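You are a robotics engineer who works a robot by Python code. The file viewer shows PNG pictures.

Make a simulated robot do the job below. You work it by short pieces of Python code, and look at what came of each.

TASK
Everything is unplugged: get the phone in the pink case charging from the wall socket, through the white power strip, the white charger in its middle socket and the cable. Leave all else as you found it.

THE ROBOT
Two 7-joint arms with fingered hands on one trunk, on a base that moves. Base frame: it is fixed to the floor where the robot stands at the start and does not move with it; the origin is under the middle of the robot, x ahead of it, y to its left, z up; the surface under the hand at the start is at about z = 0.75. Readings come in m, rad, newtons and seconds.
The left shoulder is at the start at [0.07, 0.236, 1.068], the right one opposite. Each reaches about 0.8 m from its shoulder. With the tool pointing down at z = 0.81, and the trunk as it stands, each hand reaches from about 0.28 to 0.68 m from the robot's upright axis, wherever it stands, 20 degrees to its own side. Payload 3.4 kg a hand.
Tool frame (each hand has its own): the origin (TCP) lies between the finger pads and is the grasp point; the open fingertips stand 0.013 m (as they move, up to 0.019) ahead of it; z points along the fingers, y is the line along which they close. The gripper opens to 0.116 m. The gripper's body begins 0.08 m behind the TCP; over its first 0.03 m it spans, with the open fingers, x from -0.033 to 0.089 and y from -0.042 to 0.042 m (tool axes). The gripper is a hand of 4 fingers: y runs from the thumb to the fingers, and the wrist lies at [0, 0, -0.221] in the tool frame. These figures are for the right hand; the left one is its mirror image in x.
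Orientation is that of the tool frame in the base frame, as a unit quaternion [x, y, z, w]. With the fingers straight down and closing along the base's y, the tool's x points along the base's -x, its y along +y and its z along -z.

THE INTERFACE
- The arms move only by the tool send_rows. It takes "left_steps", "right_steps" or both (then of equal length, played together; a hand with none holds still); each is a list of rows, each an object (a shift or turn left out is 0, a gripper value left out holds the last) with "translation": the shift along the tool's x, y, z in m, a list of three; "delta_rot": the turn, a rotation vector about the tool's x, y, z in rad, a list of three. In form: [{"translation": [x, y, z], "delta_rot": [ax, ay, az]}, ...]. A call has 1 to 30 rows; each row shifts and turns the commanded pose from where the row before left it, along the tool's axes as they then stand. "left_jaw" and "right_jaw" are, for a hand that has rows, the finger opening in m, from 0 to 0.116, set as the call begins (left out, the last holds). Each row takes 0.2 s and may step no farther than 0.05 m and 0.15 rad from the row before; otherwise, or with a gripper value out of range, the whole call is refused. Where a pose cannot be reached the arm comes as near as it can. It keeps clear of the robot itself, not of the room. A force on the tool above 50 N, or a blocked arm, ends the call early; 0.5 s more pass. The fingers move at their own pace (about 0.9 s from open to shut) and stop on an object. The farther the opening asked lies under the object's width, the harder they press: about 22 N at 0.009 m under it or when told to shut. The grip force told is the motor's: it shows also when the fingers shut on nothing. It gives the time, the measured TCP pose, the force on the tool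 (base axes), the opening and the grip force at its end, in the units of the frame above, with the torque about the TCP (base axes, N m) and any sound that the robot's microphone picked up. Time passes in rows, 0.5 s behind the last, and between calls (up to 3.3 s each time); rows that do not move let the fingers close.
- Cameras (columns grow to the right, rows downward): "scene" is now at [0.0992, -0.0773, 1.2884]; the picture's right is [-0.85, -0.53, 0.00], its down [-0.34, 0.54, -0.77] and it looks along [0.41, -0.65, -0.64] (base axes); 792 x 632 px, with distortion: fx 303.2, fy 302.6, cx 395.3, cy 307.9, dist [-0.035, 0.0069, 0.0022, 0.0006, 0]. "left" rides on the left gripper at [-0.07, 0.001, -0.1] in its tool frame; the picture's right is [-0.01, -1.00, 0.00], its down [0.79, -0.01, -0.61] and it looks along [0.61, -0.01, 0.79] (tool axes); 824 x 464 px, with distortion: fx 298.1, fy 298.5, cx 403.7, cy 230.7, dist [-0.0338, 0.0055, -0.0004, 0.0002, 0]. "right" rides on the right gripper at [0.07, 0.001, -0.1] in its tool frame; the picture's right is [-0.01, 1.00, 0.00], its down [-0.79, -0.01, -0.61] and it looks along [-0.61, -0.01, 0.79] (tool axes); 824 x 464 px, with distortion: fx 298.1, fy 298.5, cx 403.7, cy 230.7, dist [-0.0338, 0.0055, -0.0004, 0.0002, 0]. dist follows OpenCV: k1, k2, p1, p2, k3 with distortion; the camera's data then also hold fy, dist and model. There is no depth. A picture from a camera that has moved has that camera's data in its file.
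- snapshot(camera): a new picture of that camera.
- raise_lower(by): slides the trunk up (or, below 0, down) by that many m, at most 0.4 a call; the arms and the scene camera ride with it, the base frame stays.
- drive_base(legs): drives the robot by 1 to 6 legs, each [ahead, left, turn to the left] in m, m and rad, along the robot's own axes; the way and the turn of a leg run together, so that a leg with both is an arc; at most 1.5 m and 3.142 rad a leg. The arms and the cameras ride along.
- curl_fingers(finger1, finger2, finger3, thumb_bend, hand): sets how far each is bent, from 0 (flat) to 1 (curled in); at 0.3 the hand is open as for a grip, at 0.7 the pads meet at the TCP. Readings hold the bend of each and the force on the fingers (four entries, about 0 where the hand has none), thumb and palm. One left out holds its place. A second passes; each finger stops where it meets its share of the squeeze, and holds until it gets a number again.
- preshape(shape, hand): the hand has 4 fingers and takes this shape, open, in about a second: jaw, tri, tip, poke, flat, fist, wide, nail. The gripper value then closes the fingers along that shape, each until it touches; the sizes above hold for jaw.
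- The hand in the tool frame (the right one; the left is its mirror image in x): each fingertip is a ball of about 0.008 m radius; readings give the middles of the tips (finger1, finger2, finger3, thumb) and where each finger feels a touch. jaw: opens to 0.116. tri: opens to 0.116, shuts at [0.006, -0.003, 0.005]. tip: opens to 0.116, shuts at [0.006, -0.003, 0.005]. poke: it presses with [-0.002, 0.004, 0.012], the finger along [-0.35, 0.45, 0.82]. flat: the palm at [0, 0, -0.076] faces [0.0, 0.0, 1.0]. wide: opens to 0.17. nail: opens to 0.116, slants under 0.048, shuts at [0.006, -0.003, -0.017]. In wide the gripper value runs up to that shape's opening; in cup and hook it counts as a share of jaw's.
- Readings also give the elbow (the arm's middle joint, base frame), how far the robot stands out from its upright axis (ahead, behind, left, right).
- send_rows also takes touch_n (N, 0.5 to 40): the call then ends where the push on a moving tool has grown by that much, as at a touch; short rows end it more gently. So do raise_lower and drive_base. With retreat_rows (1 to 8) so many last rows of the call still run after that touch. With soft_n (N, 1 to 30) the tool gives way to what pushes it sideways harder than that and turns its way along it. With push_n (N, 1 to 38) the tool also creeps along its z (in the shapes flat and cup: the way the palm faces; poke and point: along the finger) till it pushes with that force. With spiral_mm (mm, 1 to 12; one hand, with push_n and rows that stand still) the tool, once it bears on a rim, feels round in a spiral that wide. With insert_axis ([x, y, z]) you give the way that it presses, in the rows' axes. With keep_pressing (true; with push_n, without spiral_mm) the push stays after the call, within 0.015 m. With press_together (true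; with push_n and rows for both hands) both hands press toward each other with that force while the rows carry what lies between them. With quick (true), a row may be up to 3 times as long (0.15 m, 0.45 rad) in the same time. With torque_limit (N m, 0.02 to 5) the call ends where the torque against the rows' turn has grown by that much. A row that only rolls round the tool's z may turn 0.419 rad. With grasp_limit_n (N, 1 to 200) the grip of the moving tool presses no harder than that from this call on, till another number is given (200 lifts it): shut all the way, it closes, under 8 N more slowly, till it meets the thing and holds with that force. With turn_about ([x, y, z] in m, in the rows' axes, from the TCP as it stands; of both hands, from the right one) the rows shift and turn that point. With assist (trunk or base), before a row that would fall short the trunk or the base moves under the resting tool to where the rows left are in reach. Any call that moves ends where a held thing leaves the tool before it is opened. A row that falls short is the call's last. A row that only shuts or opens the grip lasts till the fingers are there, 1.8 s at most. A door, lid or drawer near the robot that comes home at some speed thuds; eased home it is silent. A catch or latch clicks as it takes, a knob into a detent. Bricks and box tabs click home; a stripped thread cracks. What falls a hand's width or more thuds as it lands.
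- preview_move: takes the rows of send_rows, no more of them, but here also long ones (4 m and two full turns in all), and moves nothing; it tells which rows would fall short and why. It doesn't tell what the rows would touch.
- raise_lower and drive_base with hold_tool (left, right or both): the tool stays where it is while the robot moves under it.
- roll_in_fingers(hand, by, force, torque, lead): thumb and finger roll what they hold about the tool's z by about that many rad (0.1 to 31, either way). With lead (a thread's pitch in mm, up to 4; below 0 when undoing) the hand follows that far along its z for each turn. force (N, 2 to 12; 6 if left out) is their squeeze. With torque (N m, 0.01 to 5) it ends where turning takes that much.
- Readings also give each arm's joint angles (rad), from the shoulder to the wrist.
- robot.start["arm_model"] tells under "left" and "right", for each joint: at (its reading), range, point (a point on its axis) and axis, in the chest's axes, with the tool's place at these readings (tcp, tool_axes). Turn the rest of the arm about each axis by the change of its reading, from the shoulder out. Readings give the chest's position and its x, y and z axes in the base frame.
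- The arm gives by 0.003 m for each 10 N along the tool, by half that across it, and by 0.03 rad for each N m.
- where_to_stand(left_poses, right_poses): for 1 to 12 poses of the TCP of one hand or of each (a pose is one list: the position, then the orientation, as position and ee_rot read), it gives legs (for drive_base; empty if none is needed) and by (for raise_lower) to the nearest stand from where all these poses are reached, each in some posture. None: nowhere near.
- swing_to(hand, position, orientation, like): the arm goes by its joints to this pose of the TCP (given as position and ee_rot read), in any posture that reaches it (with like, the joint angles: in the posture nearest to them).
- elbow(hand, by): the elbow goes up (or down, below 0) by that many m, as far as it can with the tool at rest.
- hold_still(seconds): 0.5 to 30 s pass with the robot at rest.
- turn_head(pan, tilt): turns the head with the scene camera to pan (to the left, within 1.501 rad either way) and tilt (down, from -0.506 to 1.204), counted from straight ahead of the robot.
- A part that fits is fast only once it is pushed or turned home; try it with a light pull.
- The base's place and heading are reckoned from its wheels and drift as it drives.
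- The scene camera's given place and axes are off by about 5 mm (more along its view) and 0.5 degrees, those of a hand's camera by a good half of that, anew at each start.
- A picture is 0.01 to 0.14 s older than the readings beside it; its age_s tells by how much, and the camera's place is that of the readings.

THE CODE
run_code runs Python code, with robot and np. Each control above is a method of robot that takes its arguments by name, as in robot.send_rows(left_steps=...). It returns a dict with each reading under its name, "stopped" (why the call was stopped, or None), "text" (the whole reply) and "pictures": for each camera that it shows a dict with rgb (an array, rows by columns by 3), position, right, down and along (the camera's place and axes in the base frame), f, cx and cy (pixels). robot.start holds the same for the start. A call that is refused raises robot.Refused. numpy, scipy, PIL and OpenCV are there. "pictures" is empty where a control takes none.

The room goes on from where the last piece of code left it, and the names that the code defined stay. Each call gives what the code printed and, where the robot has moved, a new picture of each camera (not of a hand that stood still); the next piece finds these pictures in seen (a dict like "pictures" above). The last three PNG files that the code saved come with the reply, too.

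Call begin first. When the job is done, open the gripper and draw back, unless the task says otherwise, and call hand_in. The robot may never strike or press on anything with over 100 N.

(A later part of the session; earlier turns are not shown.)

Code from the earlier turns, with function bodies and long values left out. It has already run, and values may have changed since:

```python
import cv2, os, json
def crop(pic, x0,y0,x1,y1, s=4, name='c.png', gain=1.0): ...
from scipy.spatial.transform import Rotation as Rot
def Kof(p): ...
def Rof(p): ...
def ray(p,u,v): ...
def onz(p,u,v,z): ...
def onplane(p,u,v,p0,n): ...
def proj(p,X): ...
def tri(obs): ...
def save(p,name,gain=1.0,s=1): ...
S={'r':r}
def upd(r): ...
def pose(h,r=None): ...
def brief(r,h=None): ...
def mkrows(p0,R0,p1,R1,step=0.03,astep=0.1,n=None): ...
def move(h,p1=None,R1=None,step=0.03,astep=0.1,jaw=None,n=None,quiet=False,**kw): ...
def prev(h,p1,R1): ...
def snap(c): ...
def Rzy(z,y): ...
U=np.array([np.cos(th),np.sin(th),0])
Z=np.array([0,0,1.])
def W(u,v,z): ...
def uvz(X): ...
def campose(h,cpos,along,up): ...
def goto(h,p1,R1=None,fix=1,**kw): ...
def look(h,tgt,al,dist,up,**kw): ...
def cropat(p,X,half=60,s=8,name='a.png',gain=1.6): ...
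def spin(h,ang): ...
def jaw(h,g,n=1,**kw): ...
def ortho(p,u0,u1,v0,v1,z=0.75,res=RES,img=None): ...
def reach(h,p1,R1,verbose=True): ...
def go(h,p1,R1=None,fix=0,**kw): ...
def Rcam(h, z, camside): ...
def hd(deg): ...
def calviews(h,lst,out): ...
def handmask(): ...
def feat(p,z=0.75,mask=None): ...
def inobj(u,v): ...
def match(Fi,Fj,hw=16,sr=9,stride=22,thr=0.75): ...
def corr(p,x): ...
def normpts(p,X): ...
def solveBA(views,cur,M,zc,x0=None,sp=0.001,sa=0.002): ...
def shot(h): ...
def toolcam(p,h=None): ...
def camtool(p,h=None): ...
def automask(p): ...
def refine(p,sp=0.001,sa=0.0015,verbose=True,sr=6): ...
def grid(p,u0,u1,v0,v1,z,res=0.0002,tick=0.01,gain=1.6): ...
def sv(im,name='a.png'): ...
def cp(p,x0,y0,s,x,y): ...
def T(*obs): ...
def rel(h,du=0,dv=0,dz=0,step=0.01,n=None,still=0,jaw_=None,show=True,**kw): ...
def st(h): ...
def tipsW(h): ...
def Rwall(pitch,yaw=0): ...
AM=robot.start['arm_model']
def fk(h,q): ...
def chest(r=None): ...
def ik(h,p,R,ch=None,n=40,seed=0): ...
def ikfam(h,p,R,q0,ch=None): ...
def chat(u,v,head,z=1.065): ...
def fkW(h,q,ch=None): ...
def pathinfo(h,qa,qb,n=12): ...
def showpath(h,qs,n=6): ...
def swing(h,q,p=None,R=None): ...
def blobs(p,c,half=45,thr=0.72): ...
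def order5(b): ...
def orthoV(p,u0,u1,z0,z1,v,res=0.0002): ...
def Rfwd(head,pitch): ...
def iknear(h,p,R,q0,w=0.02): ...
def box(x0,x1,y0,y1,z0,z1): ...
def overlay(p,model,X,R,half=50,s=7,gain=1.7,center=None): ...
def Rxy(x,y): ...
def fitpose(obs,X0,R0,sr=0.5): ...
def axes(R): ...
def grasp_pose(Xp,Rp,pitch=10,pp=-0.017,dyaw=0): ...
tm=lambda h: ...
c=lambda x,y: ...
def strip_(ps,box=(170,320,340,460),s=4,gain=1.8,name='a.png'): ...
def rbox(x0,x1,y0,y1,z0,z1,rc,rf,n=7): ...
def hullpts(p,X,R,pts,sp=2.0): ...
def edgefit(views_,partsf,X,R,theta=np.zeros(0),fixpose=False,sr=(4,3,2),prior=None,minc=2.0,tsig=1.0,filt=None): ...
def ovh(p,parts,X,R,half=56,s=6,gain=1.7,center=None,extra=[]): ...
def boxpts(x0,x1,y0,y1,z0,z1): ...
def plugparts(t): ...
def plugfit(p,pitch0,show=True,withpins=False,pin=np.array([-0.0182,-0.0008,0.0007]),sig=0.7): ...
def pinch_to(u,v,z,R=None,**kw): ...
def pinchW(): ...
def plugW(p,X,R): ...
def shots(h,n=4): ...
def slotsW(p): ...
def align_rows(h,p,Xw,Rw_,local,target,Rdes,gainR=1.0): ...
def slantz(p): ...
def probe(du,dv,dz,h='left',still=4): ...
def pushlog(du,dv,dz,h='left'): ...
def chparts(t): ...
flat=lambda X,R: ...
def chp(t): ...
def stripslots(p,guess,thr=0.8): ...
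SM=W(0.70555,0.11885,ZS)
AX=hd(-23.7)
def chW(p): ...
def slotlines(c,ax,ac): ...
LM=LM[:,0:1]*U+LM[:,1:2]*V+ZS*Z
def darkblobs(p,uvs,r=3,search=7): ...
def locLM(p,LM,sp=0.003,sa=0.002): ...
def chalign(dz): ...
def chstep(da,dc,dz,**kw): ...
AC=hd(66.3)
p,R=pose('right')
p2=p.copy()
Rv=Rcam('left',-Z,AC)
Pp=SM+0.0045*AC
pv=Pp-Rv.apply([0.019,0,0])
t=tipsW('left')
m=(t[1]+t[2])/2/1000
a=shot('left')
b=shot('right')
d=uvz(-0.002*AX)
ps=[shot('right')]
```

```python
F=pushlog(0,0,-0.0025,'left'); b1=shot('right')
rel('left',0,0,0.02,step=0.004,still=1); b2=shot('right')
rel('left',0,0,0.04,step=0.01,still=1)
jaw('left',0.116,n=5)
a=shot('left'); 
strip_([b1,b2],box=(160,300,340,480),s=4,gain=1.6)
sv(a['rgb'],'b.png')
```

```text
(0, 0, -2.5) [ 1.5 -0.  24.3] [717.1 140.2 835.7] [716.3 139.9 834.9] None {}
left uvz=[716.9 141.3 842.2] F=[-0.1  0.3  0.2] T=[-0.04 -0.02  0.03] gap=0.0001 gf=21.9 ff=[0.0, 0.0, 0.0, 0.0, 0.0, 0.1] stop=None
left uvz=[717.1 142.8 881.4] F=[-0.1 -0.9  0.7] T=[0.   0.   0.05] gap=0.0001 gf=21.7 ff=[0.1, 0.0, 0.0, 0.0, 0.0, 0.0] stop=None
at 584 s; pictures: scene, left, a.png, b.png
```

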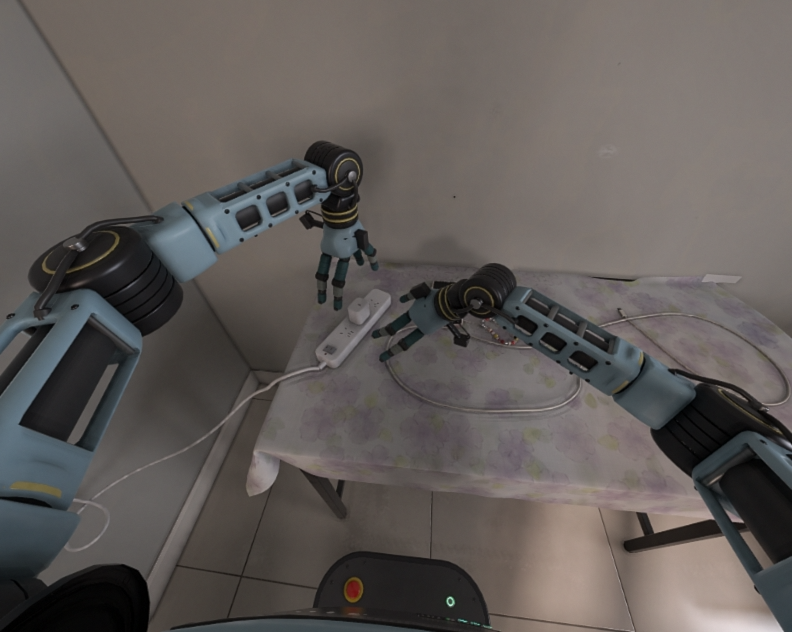

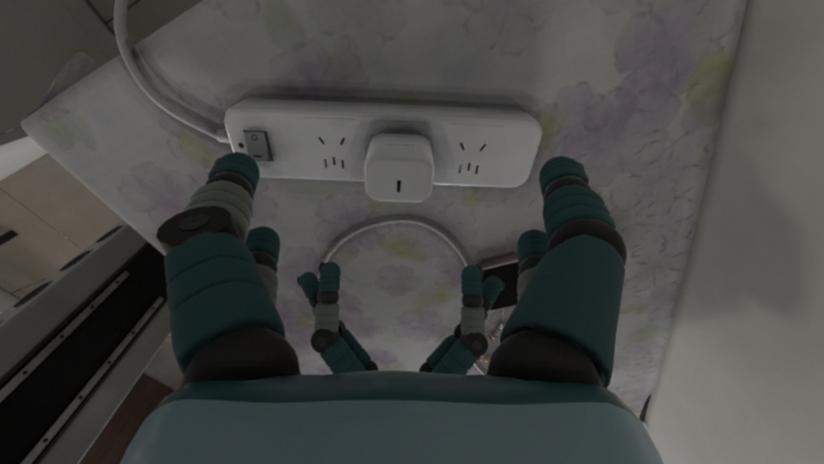

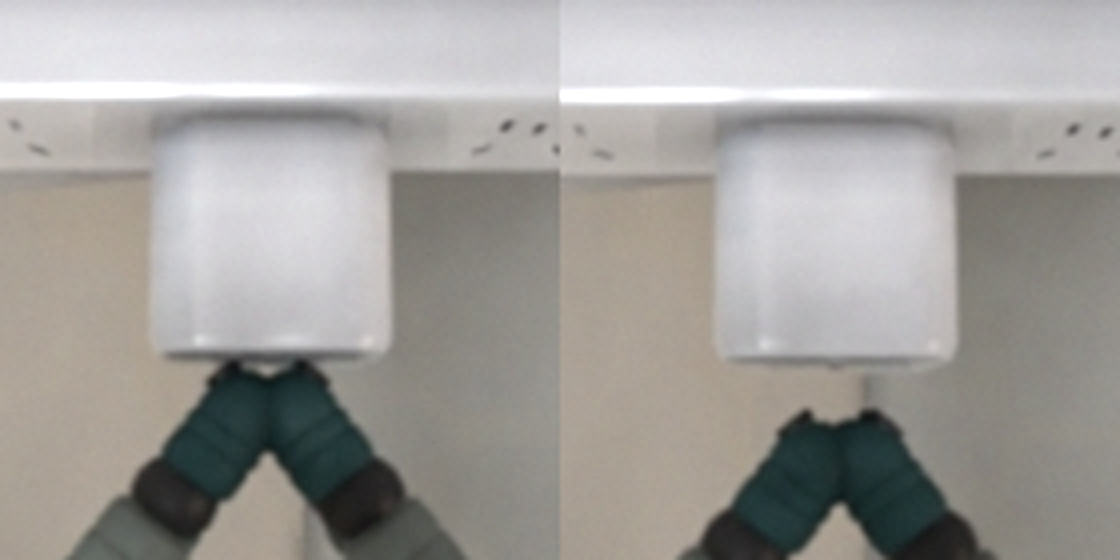

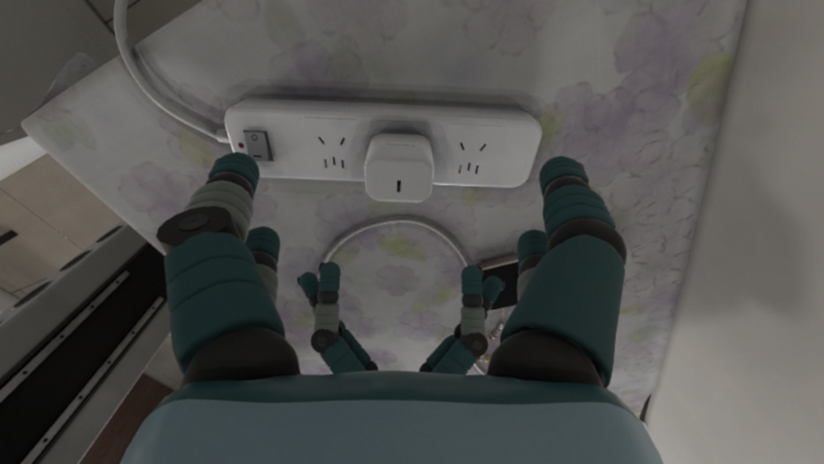

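```python
print(np.round(AM['right']['range'],2))
for h in ['right','left']:
  for hdg in [-24,-8,8,20]:
    Rh=Rcam(h,hd(hdg),Z); p=W(0.709,0.122,0.865)+0.011*hd(hdg)
    o=ik(h,p,Rh,n=16)
    print(h,hdg,[(round(m,2),np.round(q,1).tolist(),np.round(e,2).tolist()) for m,q,e in o[:3]])
```

```text
[[-1.15  2.97]
 [-0.4   2.57]
 [-2.57  2.57]
 [ 0.03  2.51]
 [-2.86  2.86]
 [-2.01  2.01]
 [-3.    3.  ]]
right -24 []
right -8 [(np.float64(0.12), [0.9, -0.3, -1.4, 1.0, 2.4, 1.4, 0.1], [0.39, -0.13, 0.91]), (np.float64(0.11), [1.1, -0.3, -1.8, 1.0, -0.3, -1.5, -2.9], [0.43, -0.13, 0.96]), (np.float64(0.0), [1.0, -0.3, -1.5, 1.0, -0.6, -1.5, -3.0], [0.41, -0.13, 0.92])]
right 8 [(np.float64(0.37), [0.9, -0.0, -1.5, 1.3, 2.4, 1.2, 0.1], [0.41, -0.2, 0.9]), (np.float64(0.08), [0.5, -0.2, -1.0, 1.3, -1.1, -0.9, 2.9], [0.33, -0.16, 0.84]), (np.float64(0.0), [0.2, -0.4, -0.7, 1.3, -1.5, -0.6, 2.8], [0.28, -0.11, 0.84])]
right 20 [(np.float64(0.38), [1.5, -0.0, -2.1, 1.5, -0.3, -1.2, -2.5], [0.47, -0.2, 1.03]), (np.float64(0.36), [1.0, 0.1, -1.6, 1.5, 2.5, 1.0, 0.2], [0.43, -0.24, 0.92]), (np.float64(0.06), [1.1, 0.1, -1.6, 1.5, -0.6, -1.1, -2.9], [0.44, -0.24, 0.93])]
left -24 [(np.float64(0.59), [0.1, 0.5, -0.5, 1.9, -0.2, -0.3, 2.3], [0.26, 0.37, 0.83]), (np.float64(0.58), [1.3, 0.9, -1.9, 1.9, 2.3, 0.8, 0.7], [0.38, 0.44, 1.01]), (np.float64(0.57), [0.6, 0.9, -1.1, 1.9, 2.3, 0.5, 0.3], [0.32, 0.43, 0.92])]
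left -8 [(np.float64(0.5), [-0.0, 0.1, -0.3, 1.9, -0.5, -0.4, 2.2], [0.22, 0.26, 0.8]), (np.float64(0.49), [0.5, 0.7, -1.0, 1.9, 2.4, 0.9, -0.0], [0.32, 0.4, 0.88]), (np.float64(0.34), [1.2, 0.8, -1.8, 1.9, 2.5, 1.2, 0.4], [0.39, 0.41, 0.98])]
left 8 [(np.float64(0.66), [0.3, 0.4, -0.8, 1.9, 2.2, 1.0, -0.3], [0.3, 0.32, 0.82]), (np.float64(0.27), [1.1, 0.6, -1.7, 1.9, 2.6, 1.5, 0.2], [0.41, 0.37, 0.95]), (np.float64(0.17), [0.2, 0.3, -0.7, 1.9, -1.0, -1.0, 2.8], [0.28, 0.3, 0.81])]
left 20 [(np.float64(0.3), [1.0, 0.5, -1.5, 1.7, 2.6, 1.7, 0.1], [0.41, 0.33, 0.92]), (np.float64(0.13), [0.3, 0.2, -0.8, 1.7, -1.1, -1.2, 2.9], [0.3, 0.26, 0.81]), (np.float64(0.07), [-0.0, -0.3, -0.3, 1.7, -1.5, -0.7, 2.7], [0.22, 0.14, 0.81])]
at 584 s; pictures: none, as the robot has not moved
```

```python
p,R=pose('right')
go('right',p+W(0,0,0.09),R,step=0.02)
upd(robot.preshape(shape='jaw',hand='right'))
go('right',W(0.66,-0.22,0.93),Rcam('right',-Z,hd(-120)),step=0.03,astep=0.1)
SC=W(0.699,0.134,0.7806)
Rg=Rcam('left',-Z,AX)
rel('left',0,0,0.02,step=0.01,show=False)
go('left',W(0.699,0.134,0.88),Rg,step=0.02,astep=0.12,fix=1)
a=shot('left'); 
im=a['rgb'].copy()
for X in LM:
    x,y=proj(a,X); cv2.circle(im,(int(round(x)),int(round(y))),2,(255,0,0),-1)
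sv(im,'a.png')
```

```text
right at [0.6728 0.0419 0.905 ] err mm [ 0.9 -0.6 -0.8] ang [0. 0. 0.] F [1.0, -0.4, 0.7] stop None
right at [ 0.6611 -0.216   0.9297] err mm [ 1.1  4.  -0.3] ang [ 0.003  0.003 -0.   ] F [-1.1, 0.2, -0.4] stop None
left at [0.697  0.1324 0.8813] err mm [-2.  -1.6  1.3] ang [-0.004  0.001 -0.005] F [-0.7, 0.4, -0.4] stop None
at 595 s; pictures: scene, right, left, a.png
```

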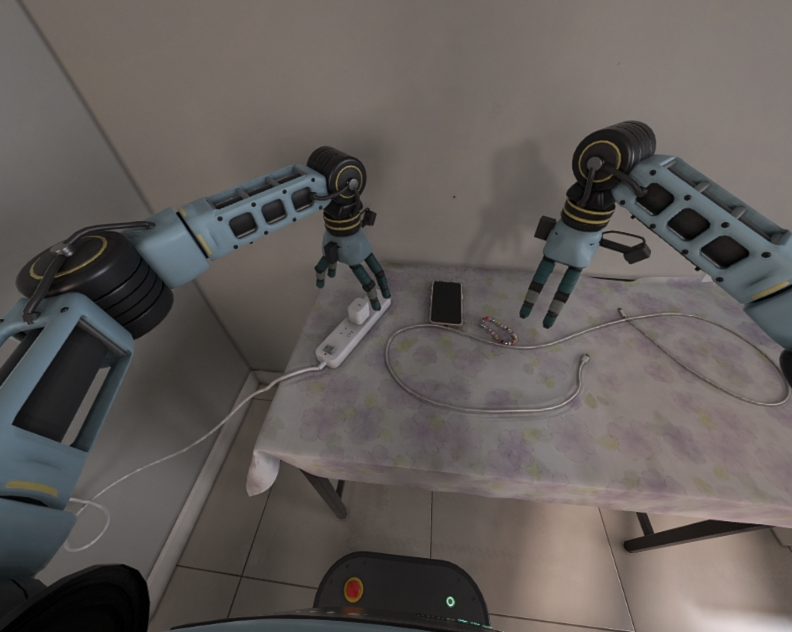

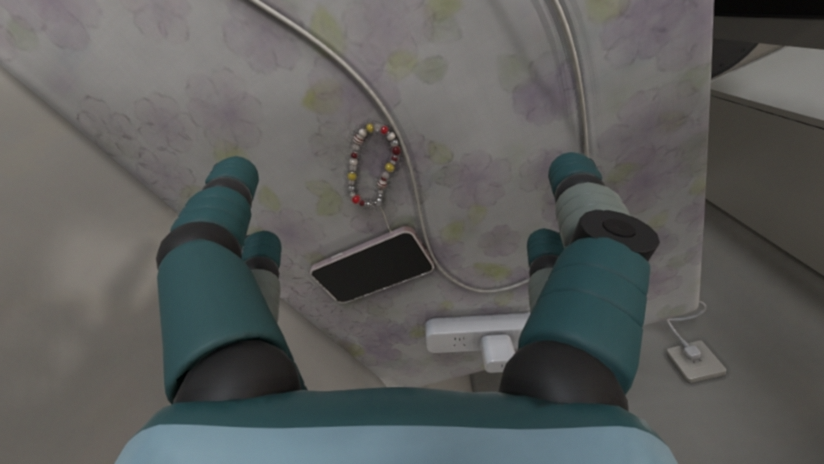

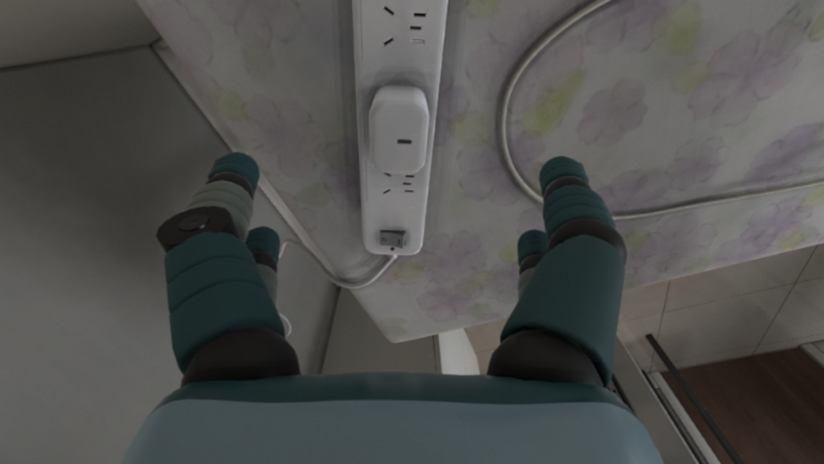

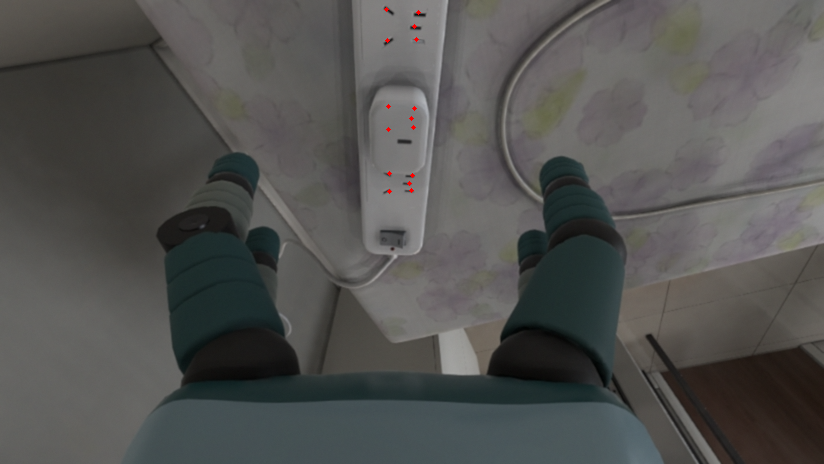

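```python
jaw('left',0.09,n=2)
p,R=pose('left')
go('left',W(0.699,0.134,0.80),Rg,step=0.015)
go('left',W(0.699,0.134,0.774),Rg,step=0.006,touch_n=4)
jaw('left',0.0,n=8,grasp_limit_n=20); st('left'); print(tipsW('left'))
a=shot('left'); b=shot('right'); crop(b,380,260,600,420,4,'b.png',1.5)
```

```text
left at [0.7019 0.1346 0.7987] err mm [ 2.9  0.6 -1.3] ang [-0.004  0.001 -0.005] F [0.6, -0.2, 0.1] stop None
left at [0.6989 0.1337 0.7745] err mm [-0.1 -0.3  0.5] ang [ 0.003 -0.003  0.004] F [-0.5, -0.5, 0.0] stop None
left uvz=[698.8 133.6 774.3] F=[-0.1  0.1 -0. ] T=[ 0.03  0.01 -0.06] gap=0.0462 gf=20.0 ff=[18.5, 18.6, 18.4, 0.0, 19.0, 0.1] stop=None
     left_touch : [[-0.0176, 0.031, 0.0046], [0.0187, 0.0322, 0.0046], [0.018, -0.0224, 0.0049], [-0.0186, -0.0233, 0.0032]]
[[730.4 159.  769.7]
 [696.5 175.4 768.7]
 [670.8 116.5 769. ]
 [705.4 100.5 770.4]]
at 603 s; pictures: scene, left, b.png
```

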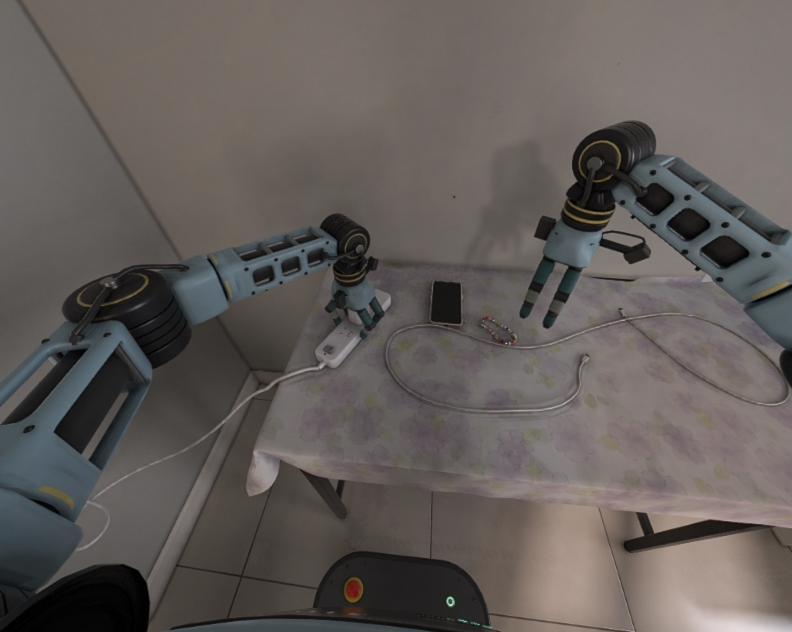

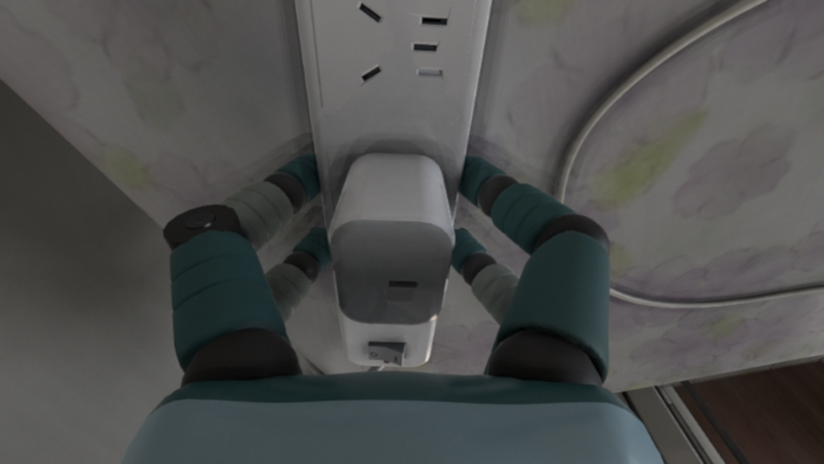

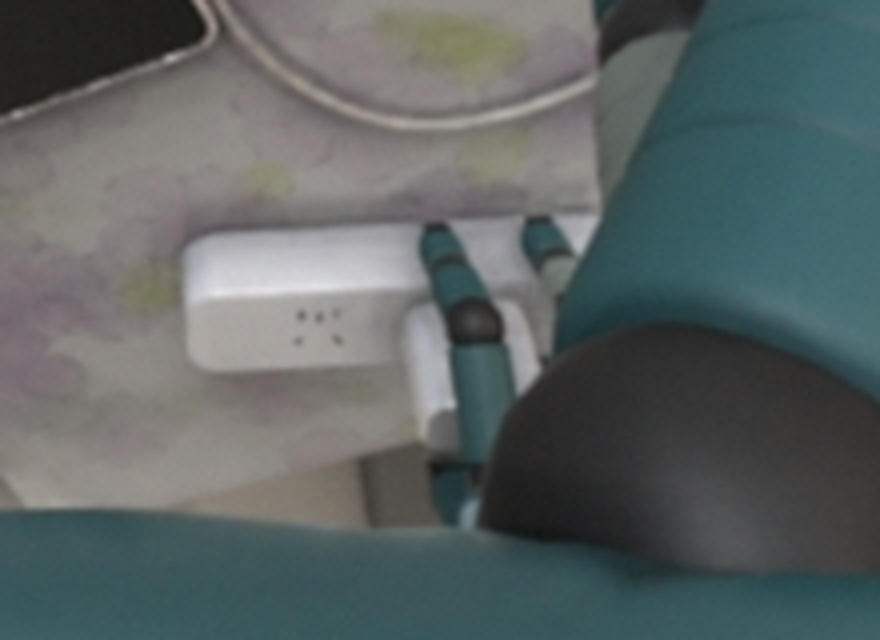

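```python
p0,R0=pose('left'); cs=shot('left'); cs0=cs
for k,(hh,uu,vv) in enumerate([(-13,0.702,0.128),(-2,0.705,0.122),(9,0.707,0.117)]):
    go('left',W(uu,vv,0.7748),Rcam('left',-Z,hd(hh)),step=0.003,astep=0.03,touch_n=10)
    r=upd(robot.hold_still(seconds=0.6)); st('left')
    if abs(np.linalg.norm(r['left_mean force']))>8: break
```

```text
left at [0.7004 0.1273 0.7755] err mm [-1.6 -0.7  0.7] ang [-0.001 -0.004  0.002] F [0.2, 0.7, -0.2] stop None
left uvz=[700.4 127.3 775.6] F=[-0.3  1.2 -0.3] T=[-0.03 -0.03 -0.13] gap=0.0462 gf=20.5 ff=[18.5, 19.6, 18.0, 0.0, 19.0, 0.1] stop=None
     left_touch : [[-0.019, 0.0313, 0.0039], [0.0187, 0.031, 0.0045], [0.0185, -0.0226, 0.0058], [-0.0188, -0.0233, 0.0038]]
left at [0.7047 0.1224 0.7745] err mm [-0.3  0.4 -0.3] ang [-0.002  0.002  0.001] F [0.5, 1.1, -0.2] stop None
left uvz=[704.8 122.3 774.6] F=[-0.5  1.7 -0.4] T=[-0.01 -0.01 -0.2 ] gap=0.0462 gf=20.4 ff=[18.8, 19.6, 17.7, 0.1, 19.1, 0.0] stop=None
     left_touch : [[-0.0192, 0.0311, 0.0037], [0.019, 0.0321, 0.0049], [0.0178, -0.0216, 0.005], [-0.0185, -0.0228, 0.0033]]
left at [0.7072 0.1172 0.775 ] err mm [0.2 0.2 0.2] ang [ 0.  0. -0.] F [0.0, 2.5, 0.3] stop None
left uvz=[709.  117.1 774.1] F=[-0.3  1.7  0. ] T=[ 0.01  0.   -0.17] gap=0.0458 gf=20.6 ff=[18.3, 19.3, 18.4, 0.0, 18.0, 0.0] stop=None
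     left_touch : [[-0.0172, 0.0291, 0.0036], [0.0185, 0.0324, 0.005], [0.0178, -0.0222, 0.0052], [-0.0186, -0.0233, 0.0036]]
at 612 s; pictures: scene, left
```

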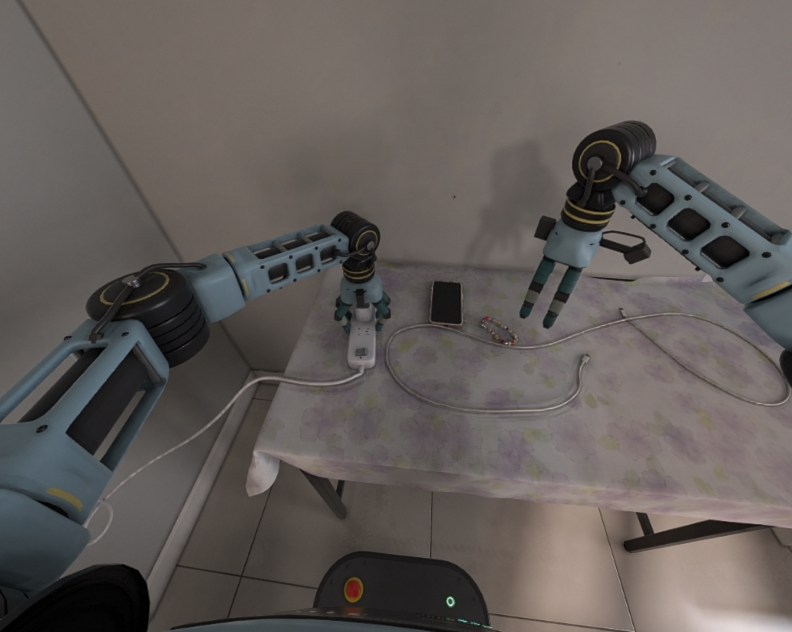

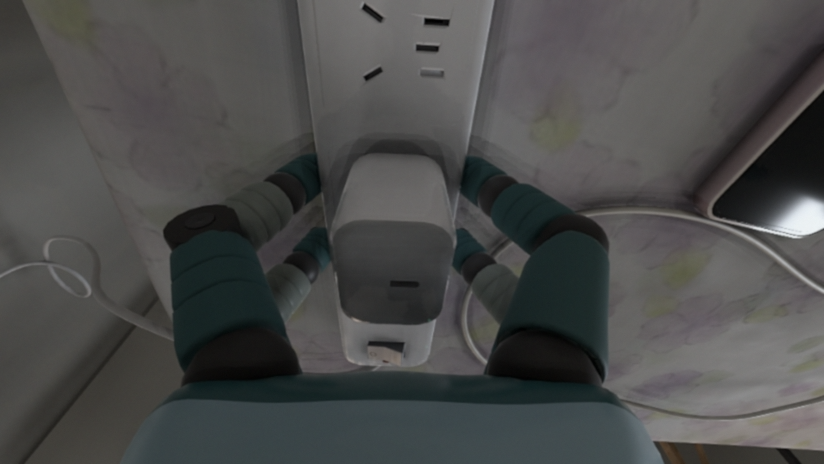

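```python
a0=shot('left')
jaw('left',0.056,n=5); st('left'); a1=shot('left')
upd(robot.hold_still(seconds=4)); st('left'); a2=shot('left')
strip_([a0,a1,a2],box=(0,380,280,520),s=2,gain=1.6)
```

```text
left uvz=[709.  117.4 774.6] F=[ 0.   0.6 -0.4] T=[-0.03  0.   -0.03] gap=0.054 gf=0.1 ff=[0.7, 0.1, 0.0, 0.1, 0.6, 0.0] stop=None
     left_touch : [[-0.0171, 0.0283, 0.0044], None, None, [-0.0182, -0.0261, 0.0048]]
left uvz=[709.  117.4 774.6] F=[-0.1  0.1  0.3] T=[-0.   -0.02 -0.01] gap=0.0541 gf=0.1 ff=[0.2, 0.3, 0.0, 0.0, 0.5, 0.0] stop=None
     left_touch : [None, [0.0202, 0.0343, 0.0059], None, [-0.0198, -0.0256, 0.0038]]
at 619 s; pictures: scene, left, a.png
```

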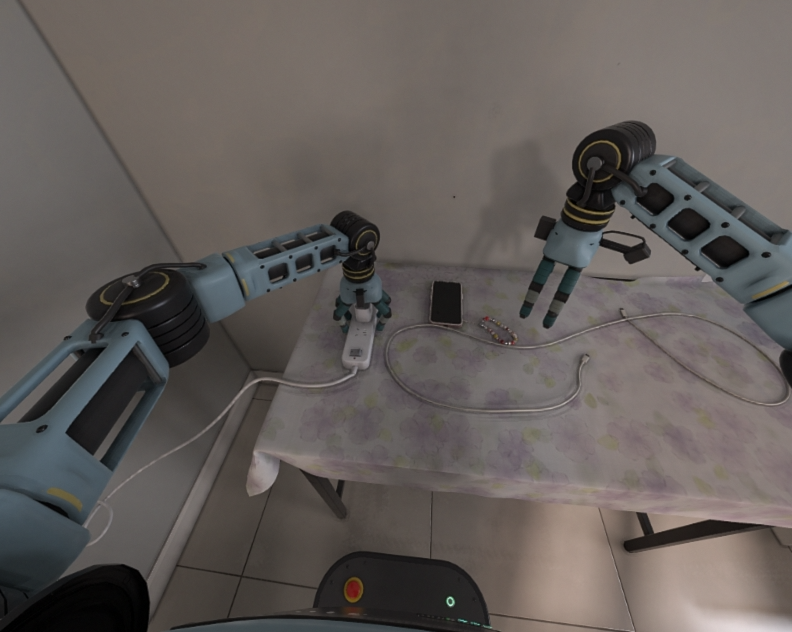

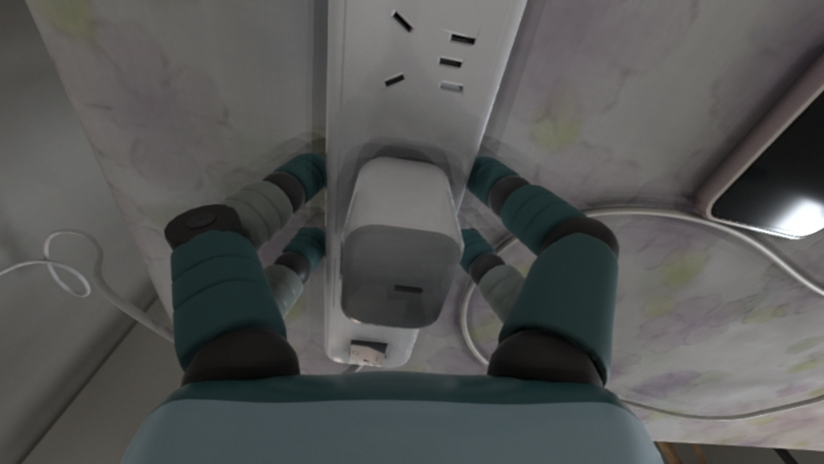

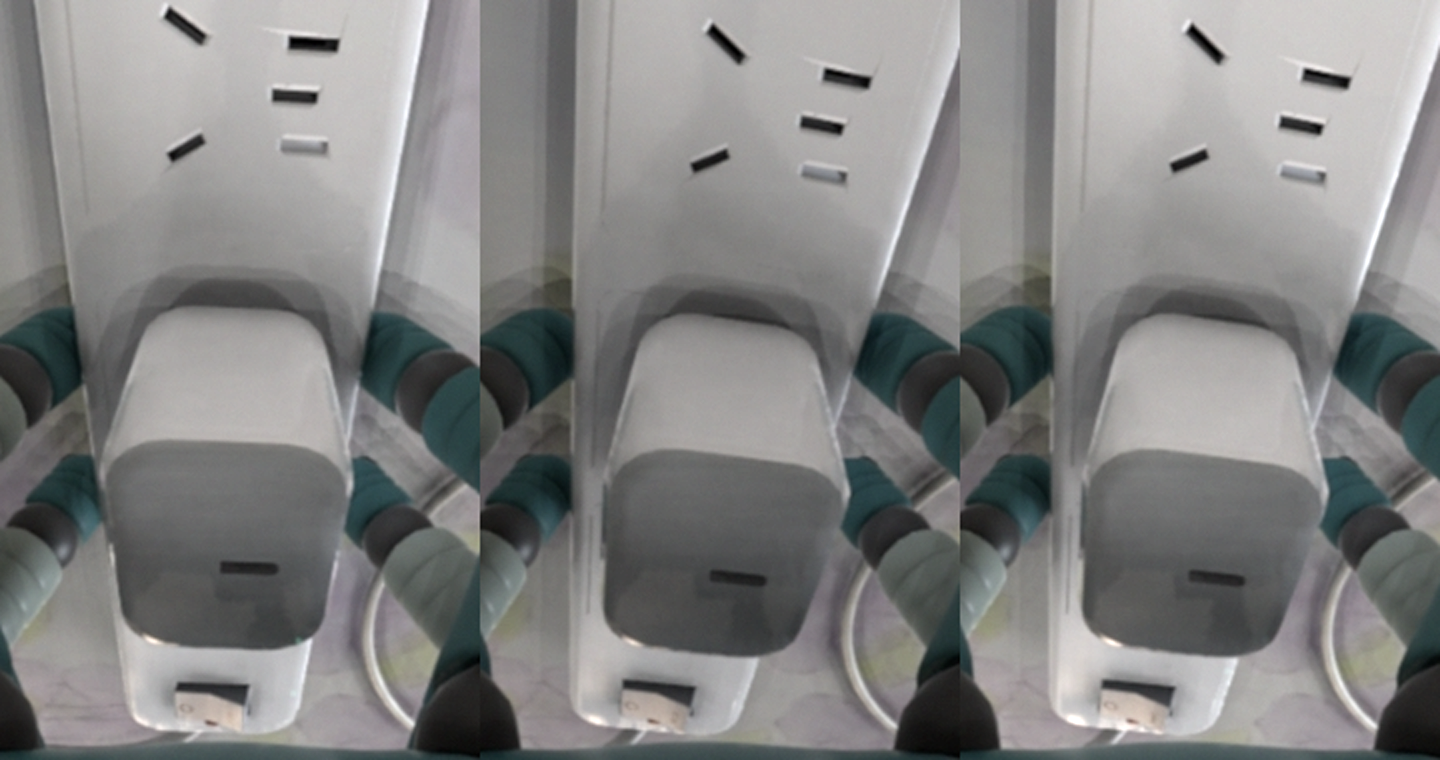

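```python
ps=[]
for g in [0.062,0.07,0.085]:
    jaw('left',g,n=6); st('left'); ps.append(shot('left'))
upd(robot.hold_still(seconds=5)); ps.append(shot('left'))
strip_(ps,box=(0,380,280,540),s=1.5,gain=1.6)
```

```text
left uvz=[709.1 117.5 774.5] F=[-0.1 -0.  -0.1] T=[0.02 0.01 0.  ] gap=0.0633 gf=0.1 ff=[0.0, 0.2, 0.0, 0.0, 0.1, 0.0] stop=None
left uvz=[709.  117.7 774.4] F=[0.  0.5 0. ] T=[-0.    0.01 -0.02] gap=0.0699 gf=0.0 ff=[0.0, 0.7, 0.0, 0.0, 0.0, 0.0] stop=None
     left_touch : [None, [0.0197, 0.0373, 0.0054], None, None]
left uvz=[709.1 117.5 774.5] F=[0.1 0.2 0. ] T=[ 0.01  0.02 -0.03] gap=0.0856 gf=0.2 ff=[0.1, 0.1, 0.0, 0.0, 0.0, 0.2] stop=None
at 629 s; pictures: scene, left, a.png
```

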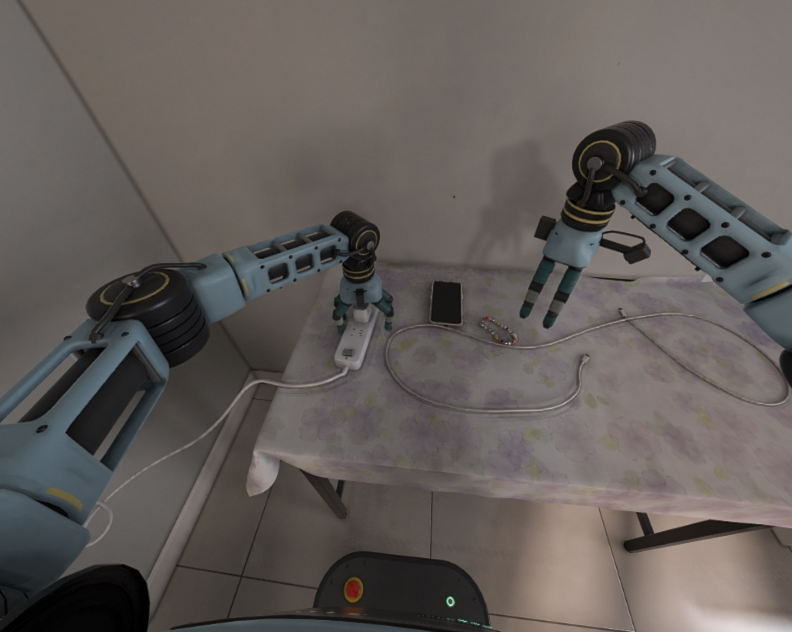

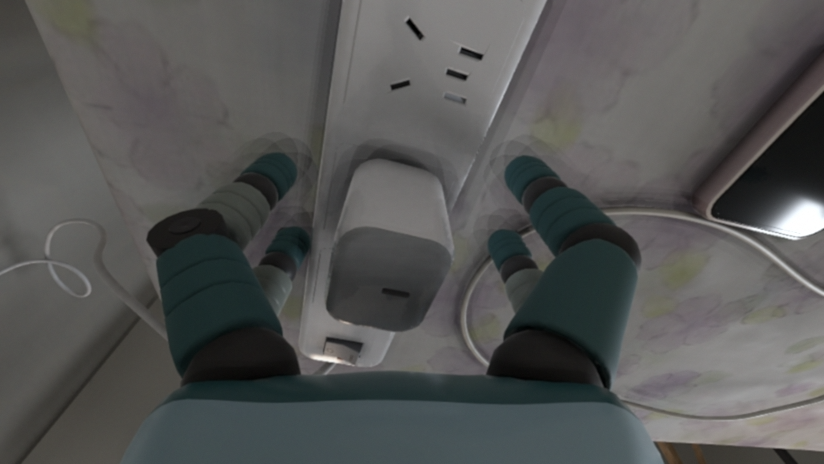

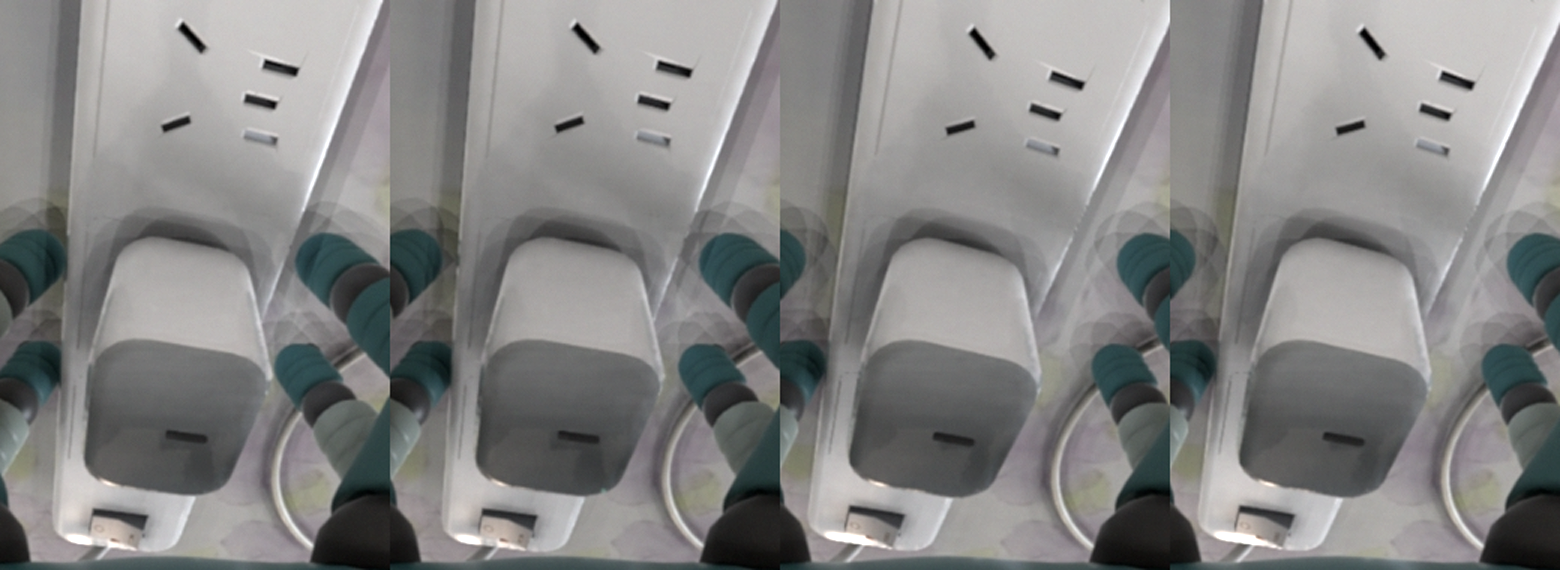

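```python
jaw('left',0.11,n=4)
rel('left',0,0,0.11,step=0.015)
a=shot('left'); sv(a['rgb'],'a.png')
def tst(h,p,R,n=14,k=3,ch=None):
    o=ik(h,p,R,n=n,ch=ch); print('   ',[(float(round(m,2)),np.round(q,1).tolist(),np.round(e,2).tolist()) for m,q,e in o[:k]])
print('c1 cam145'); tst('right',W(0.64,-0.34,0.745),Rcam('right',-Z,hd(145)))
print('c2 cam-160'); tst('right',W(0.79,-0.49,0.745),Rcam('right',-Z,hd(-160)))
print('phone cam-182'); tst('right',W(0.69,-0.066,0.748),Rcam('right',-Z,hd(-182)))
print('phone left cam178'); tst('left',W(0.69,-0.066,0.748),Rcam('left',-Z,hd(178)))
```

```text
left uvz=[707.2 116.5 882.4] F=[-0.3 -0.1  0.1] T=[0.02 0.01 0.  ] gap=0.1101 gf=0.1 ff=[0.1, 0.0, 0.0, 0.0, 0.1, 0.0] stop=None
c1 cam145
    [(0.42, [0.9, 0.9, -1.0, 1.5, 1.2, -1.6, -0.5], [0.35, -0.44, 0.97]), (0.23, [0.7, 0.8, -0.5, 1.5, 0.9, -1.8, -0.6], [0.35, -0.41, 0.92]), (0.23, [0.7, 0.8, -0.5, 1.5, 0.9, -1.8, -0.6], [0.35, -0.41, 0.92])]
c2 cam-160
    []
phone cam-182
    [(0.57, [1.5, 0.2, -1.9, 1.0, -1.4, 1.3, 2.4], [0.47, -0.26, 1.05]), (0.28, [1.0, 0.1, -0.9, 1.0, 0.8, -1.7, -0.8], [0.44, -0.24, 0.94]), (0.22, [0.9, 0.0, -0.7, 1.0, -2.5, 1.8, 2.2], [0.43, -0.22, 0.93])]
phone left cam178
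    []
at 633 s; pictures: scene, left, a.png
```

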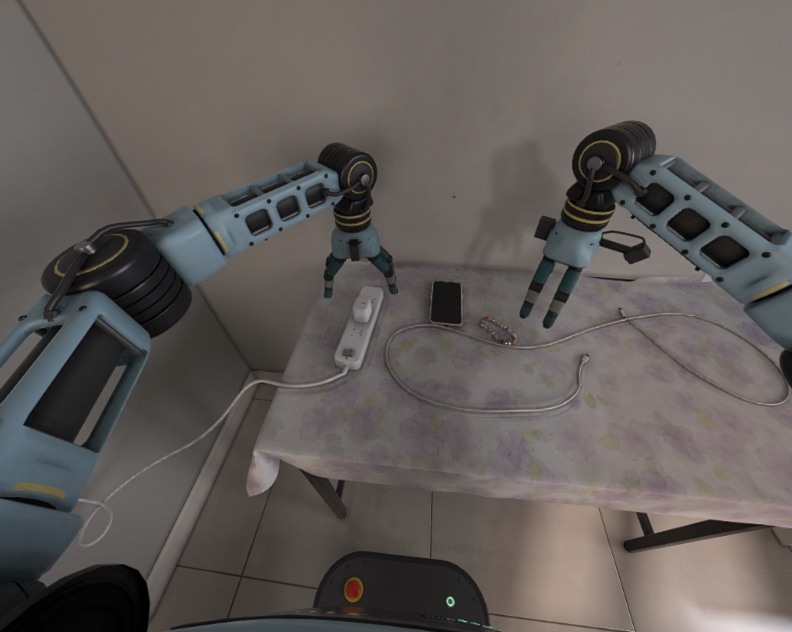

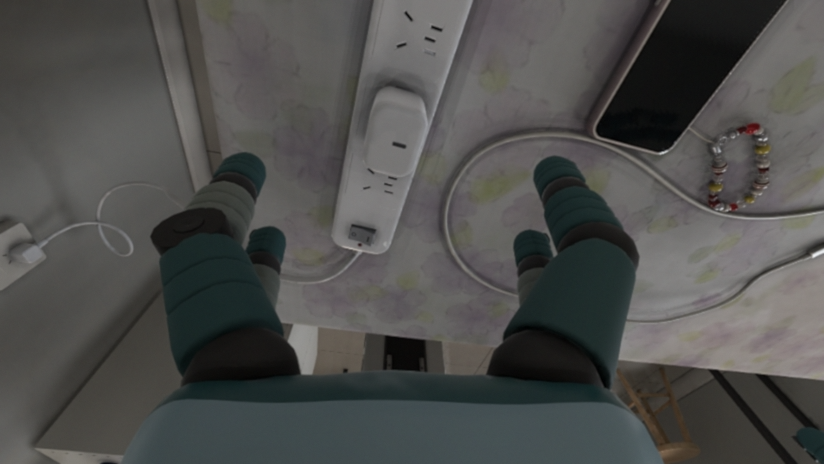

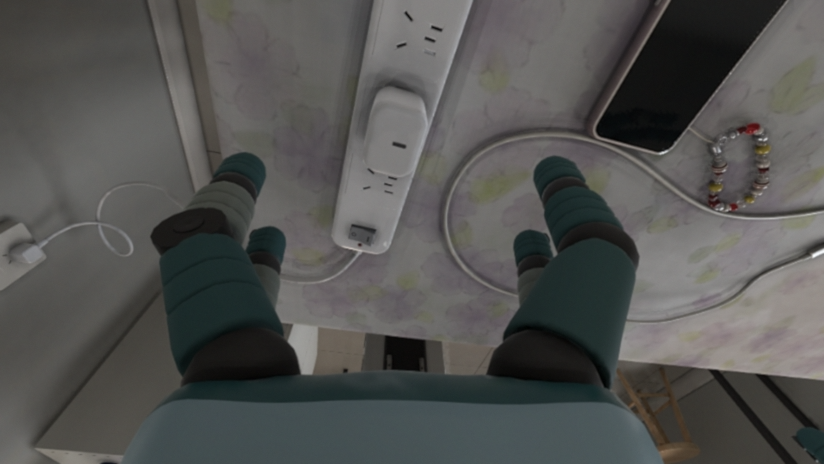

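```python
sc=shot('scene')
for nm,px in [('left leg foot',(342,516)),('right foot a',(628,548)),('right foot b',(735,528))]:
    print(nm,np.round(uvz(onz(sc,*px,0.0) if True else 0),3))
for zz in [0.15,0.25,0.35]:
    print(zz,[np.round(uvz(onz(sc,*px,zz))[:2],3).tolist() for px in [(316,605),(330,562),(355,551),(440,558),(470,572),(490,625)]])
```

```text
left leg foot [0.452 0.218 0.   ]
right foot a [ 0.451 -0.764  0.   ]
right foot b [ 0.542 -1.169  0.   ]
0.15 [[0.221, 0.22], [0.314, 0.204], [0.347, 0.137], [0.356, -0.113], [0.332, -0.198], [0.229, -0.244]]
0.25 [[0.225, 0.201], [0.31, 0.187], [0.34, 0.125], [0.348, -0.102], [0.326, -0.18], [0.232, -0.221]]
0.35 [[0.229, 0.182], [0.306, 0.169], [0.333, 0.114], [0.34, -0.092], [0.32, -0.162], [0.235, -0.199]]
at 633 s; pictures: none, as the robot has not moved
```

```python
c,Rc=chest(); bx=np.array(S['r']['robot x, y, heading'][:2]+[0])
def chrot(deg,du=0,dv=0):
    Rz=Rot.from_rotvec([0,0,np.radians(deg)]).as_matrix(); return bx+Rz@(c-bx)+W(du,dv,0),Rz@Rc
for deg in [15,25]:
    ch=chrot(deg); print('== rot',deg)
    print('c1 cam145'); tst('right',W(0.64,-0.34,0.745),Rcam('right',-Z,hd(145)),ch=ch,n=10,k=2)
    print('charger'); tst('right',W(0.725,0.118,0.865),Rcam('right',hd(-7),Z),ch=ch,n=10,k=2)
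    print('c2'); tst('right',W(0.785,-0.495,0.745),Rcam('right',-Z,hd(-160)),ch=ch,n=10,k=2)
    print('phone'); tst('right',W(0.69,-0.066,0.748),Rcam('right',-Z,hd(-182)),ch=ch,n=10,k=2)
    print('left side view'); tst('left',W(0.72,0.20,0.83),Rcam('left',-Z-hd(83),hd(83)),ch=ch,n=10,k=2)
```

```text
== rot 15
c1 cam145
    [(0.35, [0.0, 1.1, -0.0, 1.7, 1.1, -1.7, -0.5], [0.35, -0.44, 0.95]), (0.31, [-0.7, 1.8, 0.3, 1.7, -1.5, 1.1, 2.7], [0.39, -0.45, 1.11])]
charger
    [(0.37, [0.9, 0.1, -1.4, 1.4, 2.5, 1.6, 0.1], [0.47, -0.16, 0.9]), (0.02, [0.2, -0.4, -0.5, 1.4, -1.6, -0.9, 2.9], [0.3, -0.08, 0.83])]
c2
    []
phone
    [(0.19, [0.8, 0.5, -0.7, 1.5, 0.9, -1.8, -0.7], [0.47, -0.27, 0.91]), (0.16, [0.8, 0.5, -0.7, 1.5, -2.3, 1.8, 2.4], [0.47, -0.27, 0.91])]
left side view
    []
== rot 25
c1 cam145
    [(0.36, [1.7, -0.0, 2.0, 1.8, -1.6, -1.1, -2.3], [0.54, -0.08, 1.1]), (0.3, [-0.9, 1.2, 0.7, 1.8, -1.9, 1.5, 2.6], [0.35, -0.44, 1.0])]
charger
    [(0.23, [0.9, 0.4, -1.4, 1.6, 2.5, 1.8, 0.1], [0.51, -0.16, 0.9]), (0.06, [0.1, -0.3, -0.4, 1.6, 1.5, 0.9, -0.3], [0.3, -0.07, 0.82])]
c2
    []
phone
    [(0.25, [0.7, 0.8, -0.6, 1.7, 1.0, -1.8, -0.6], [0.5, -0.3, 0.93]), (0.2, [0.6, 0.8, -0.6, 1.7, 1.0, -1.8, -0.6], [0.49, -0.29, 0.92])]
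left side view
    []
at 633 s; pictures: none, as the robot has not moved
```

```python
q0=np.array(S['r']['right_joint angles']); print(q0)
Rc1=Rcam('right',-Z,hd(145))
qB=iknear('right',W(0.60,-0.32,0.88),Rc1,[0.9,0.9,-1.0,1.5,1.2,-1.6,-0.5])
showpath('right',[q0,qB],n=8)
```

```text
[ 1.504  0.698 -1.215  1.468 -1.663  1.876  1.269]
ik [ 1.08  1.05 -0.85  1.77  1.38 -1.88 -0.36] err 0.0 margin 0.12
[ 0.66 -0.22  0.93] z [ 0.   -0.01 -1.  ] cam [-0.5  -0.87  0.  ] elb [ 0.43 -0.39  1.06] wr [ 0.66 -0.21  1.15]
[ 0.67 -0.09  0.97] z [ 0.08  0.65 -0.76] cam [-0.26 -0.72 -0.64] elb [ 0.42 -0.4   1.05] wr [ 0.65 -0.23  1.14]
[ 0.7  -0.04  1.09] z [ 0.24  0.95 -0.2 ] cam [-0.16 -0.16 -0.97] elb [ 0.41 -0.41  1.04] wr [ 0.65 -0.25  1.13]
[ 0.76 -0.09  1.18] z [0.56 0.79 0.25] cam [-0.1   0.37 -0.92] elb [ 0.4  -0.42  1.03] wr [ 0.64 -0.26  1.13]
[ 0.83 -0.2   1.17] z [0.9  0.37 0.24] cam [-0.06  0.65 -0.76] elb [ 0.38 -0.43  1.03] wr [ 0.63 -0.28  1.12]
[ 0.84 -0.29  1.06] z [ 0.97  0.03 -0.23] cam [-0.18  0.74 -0.65] elb [ 0.37 -0.44  1.02] wr [ 0.62 -0.29  1.11]
[ 0.75 -0.32  0.93] z [ 0.63 -0.05 -0.77] cam [-0.5   0.74 -0.46] elb [ 0.36 -0.45  1.02] wr [ 0.61 -0.31  1.11]
[ 0.6  -0.32  0.88] z [-0.  0. -1.] cam [-0.82  0.57  0.  ] elb [ 0.34 -0.46  1.01] wr [ 0.6  -0.32  1.1 ]
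rot 4.618025271324752
at 633 s; pictures: none, as the robot has not moved
```

```python
go('left',W(0.62,0.29,0.93),Rcam('left',-Z+0.3*U,U),step=0.03,astep=0.1)
qB=iknear('right',W(0.62,-0.325,0.84),Rc1,[0.9,0.9,-1.0,1.5,1.2,-1.6,-0.5])
for f in [0.3,0.6,0.85]:
    swing('right',q0+(qB-q0)*f)
swing('right',qB,W(0.62,-0.325,0.84),Rc1)
b=shot('right'); sv(b['rgb'],'a.png')
```

```text
left at [0.62   0.2891 0.9295] err mm [-0.  -0.9 -0.5] ang [ 0.002  0.002 -0.   ] F [-0.3, 0.0, 0.0] stop None
ik [ 1.04  1.   -0.9   1.66  1.31 -1.8  -0.42] err 0.0 margin 0.21
swing [ 0.709 -0.04   1.083] [1.37, 0.794, -1.131, 1.536, -0.766, 0.766, 0.761] elb [ 0.41 -0.41  1.04] None [-0.3  0.6  0.2]
swing [ 0.85  -0.217  1.126] [1.283, 0.897, -1.1, 1.595, 0.082, -0.332, 0.335] elb [ 0.38 -0.43  1.03] None [-0.6 -0.7  0.7]
swing [ 0.774 -0.327  0.905] [1.091, 0.948, -0.922, 1.644, 0.845, -1.26, -0.171] elb [ 0.36 -0.44  1.  ] None [-0.3 -0.5  0.2]
swing [ 0.622 -0.325  0.84 ] [1.063, 1.016, -0.93, 1.679, 1.321, -1.784, -0.407] elb [ 0.35 -0.46  1.  ] None [ 0.7 -0.3 -0.5]
at 642 s; pictures: scene, right, left, a.png
```

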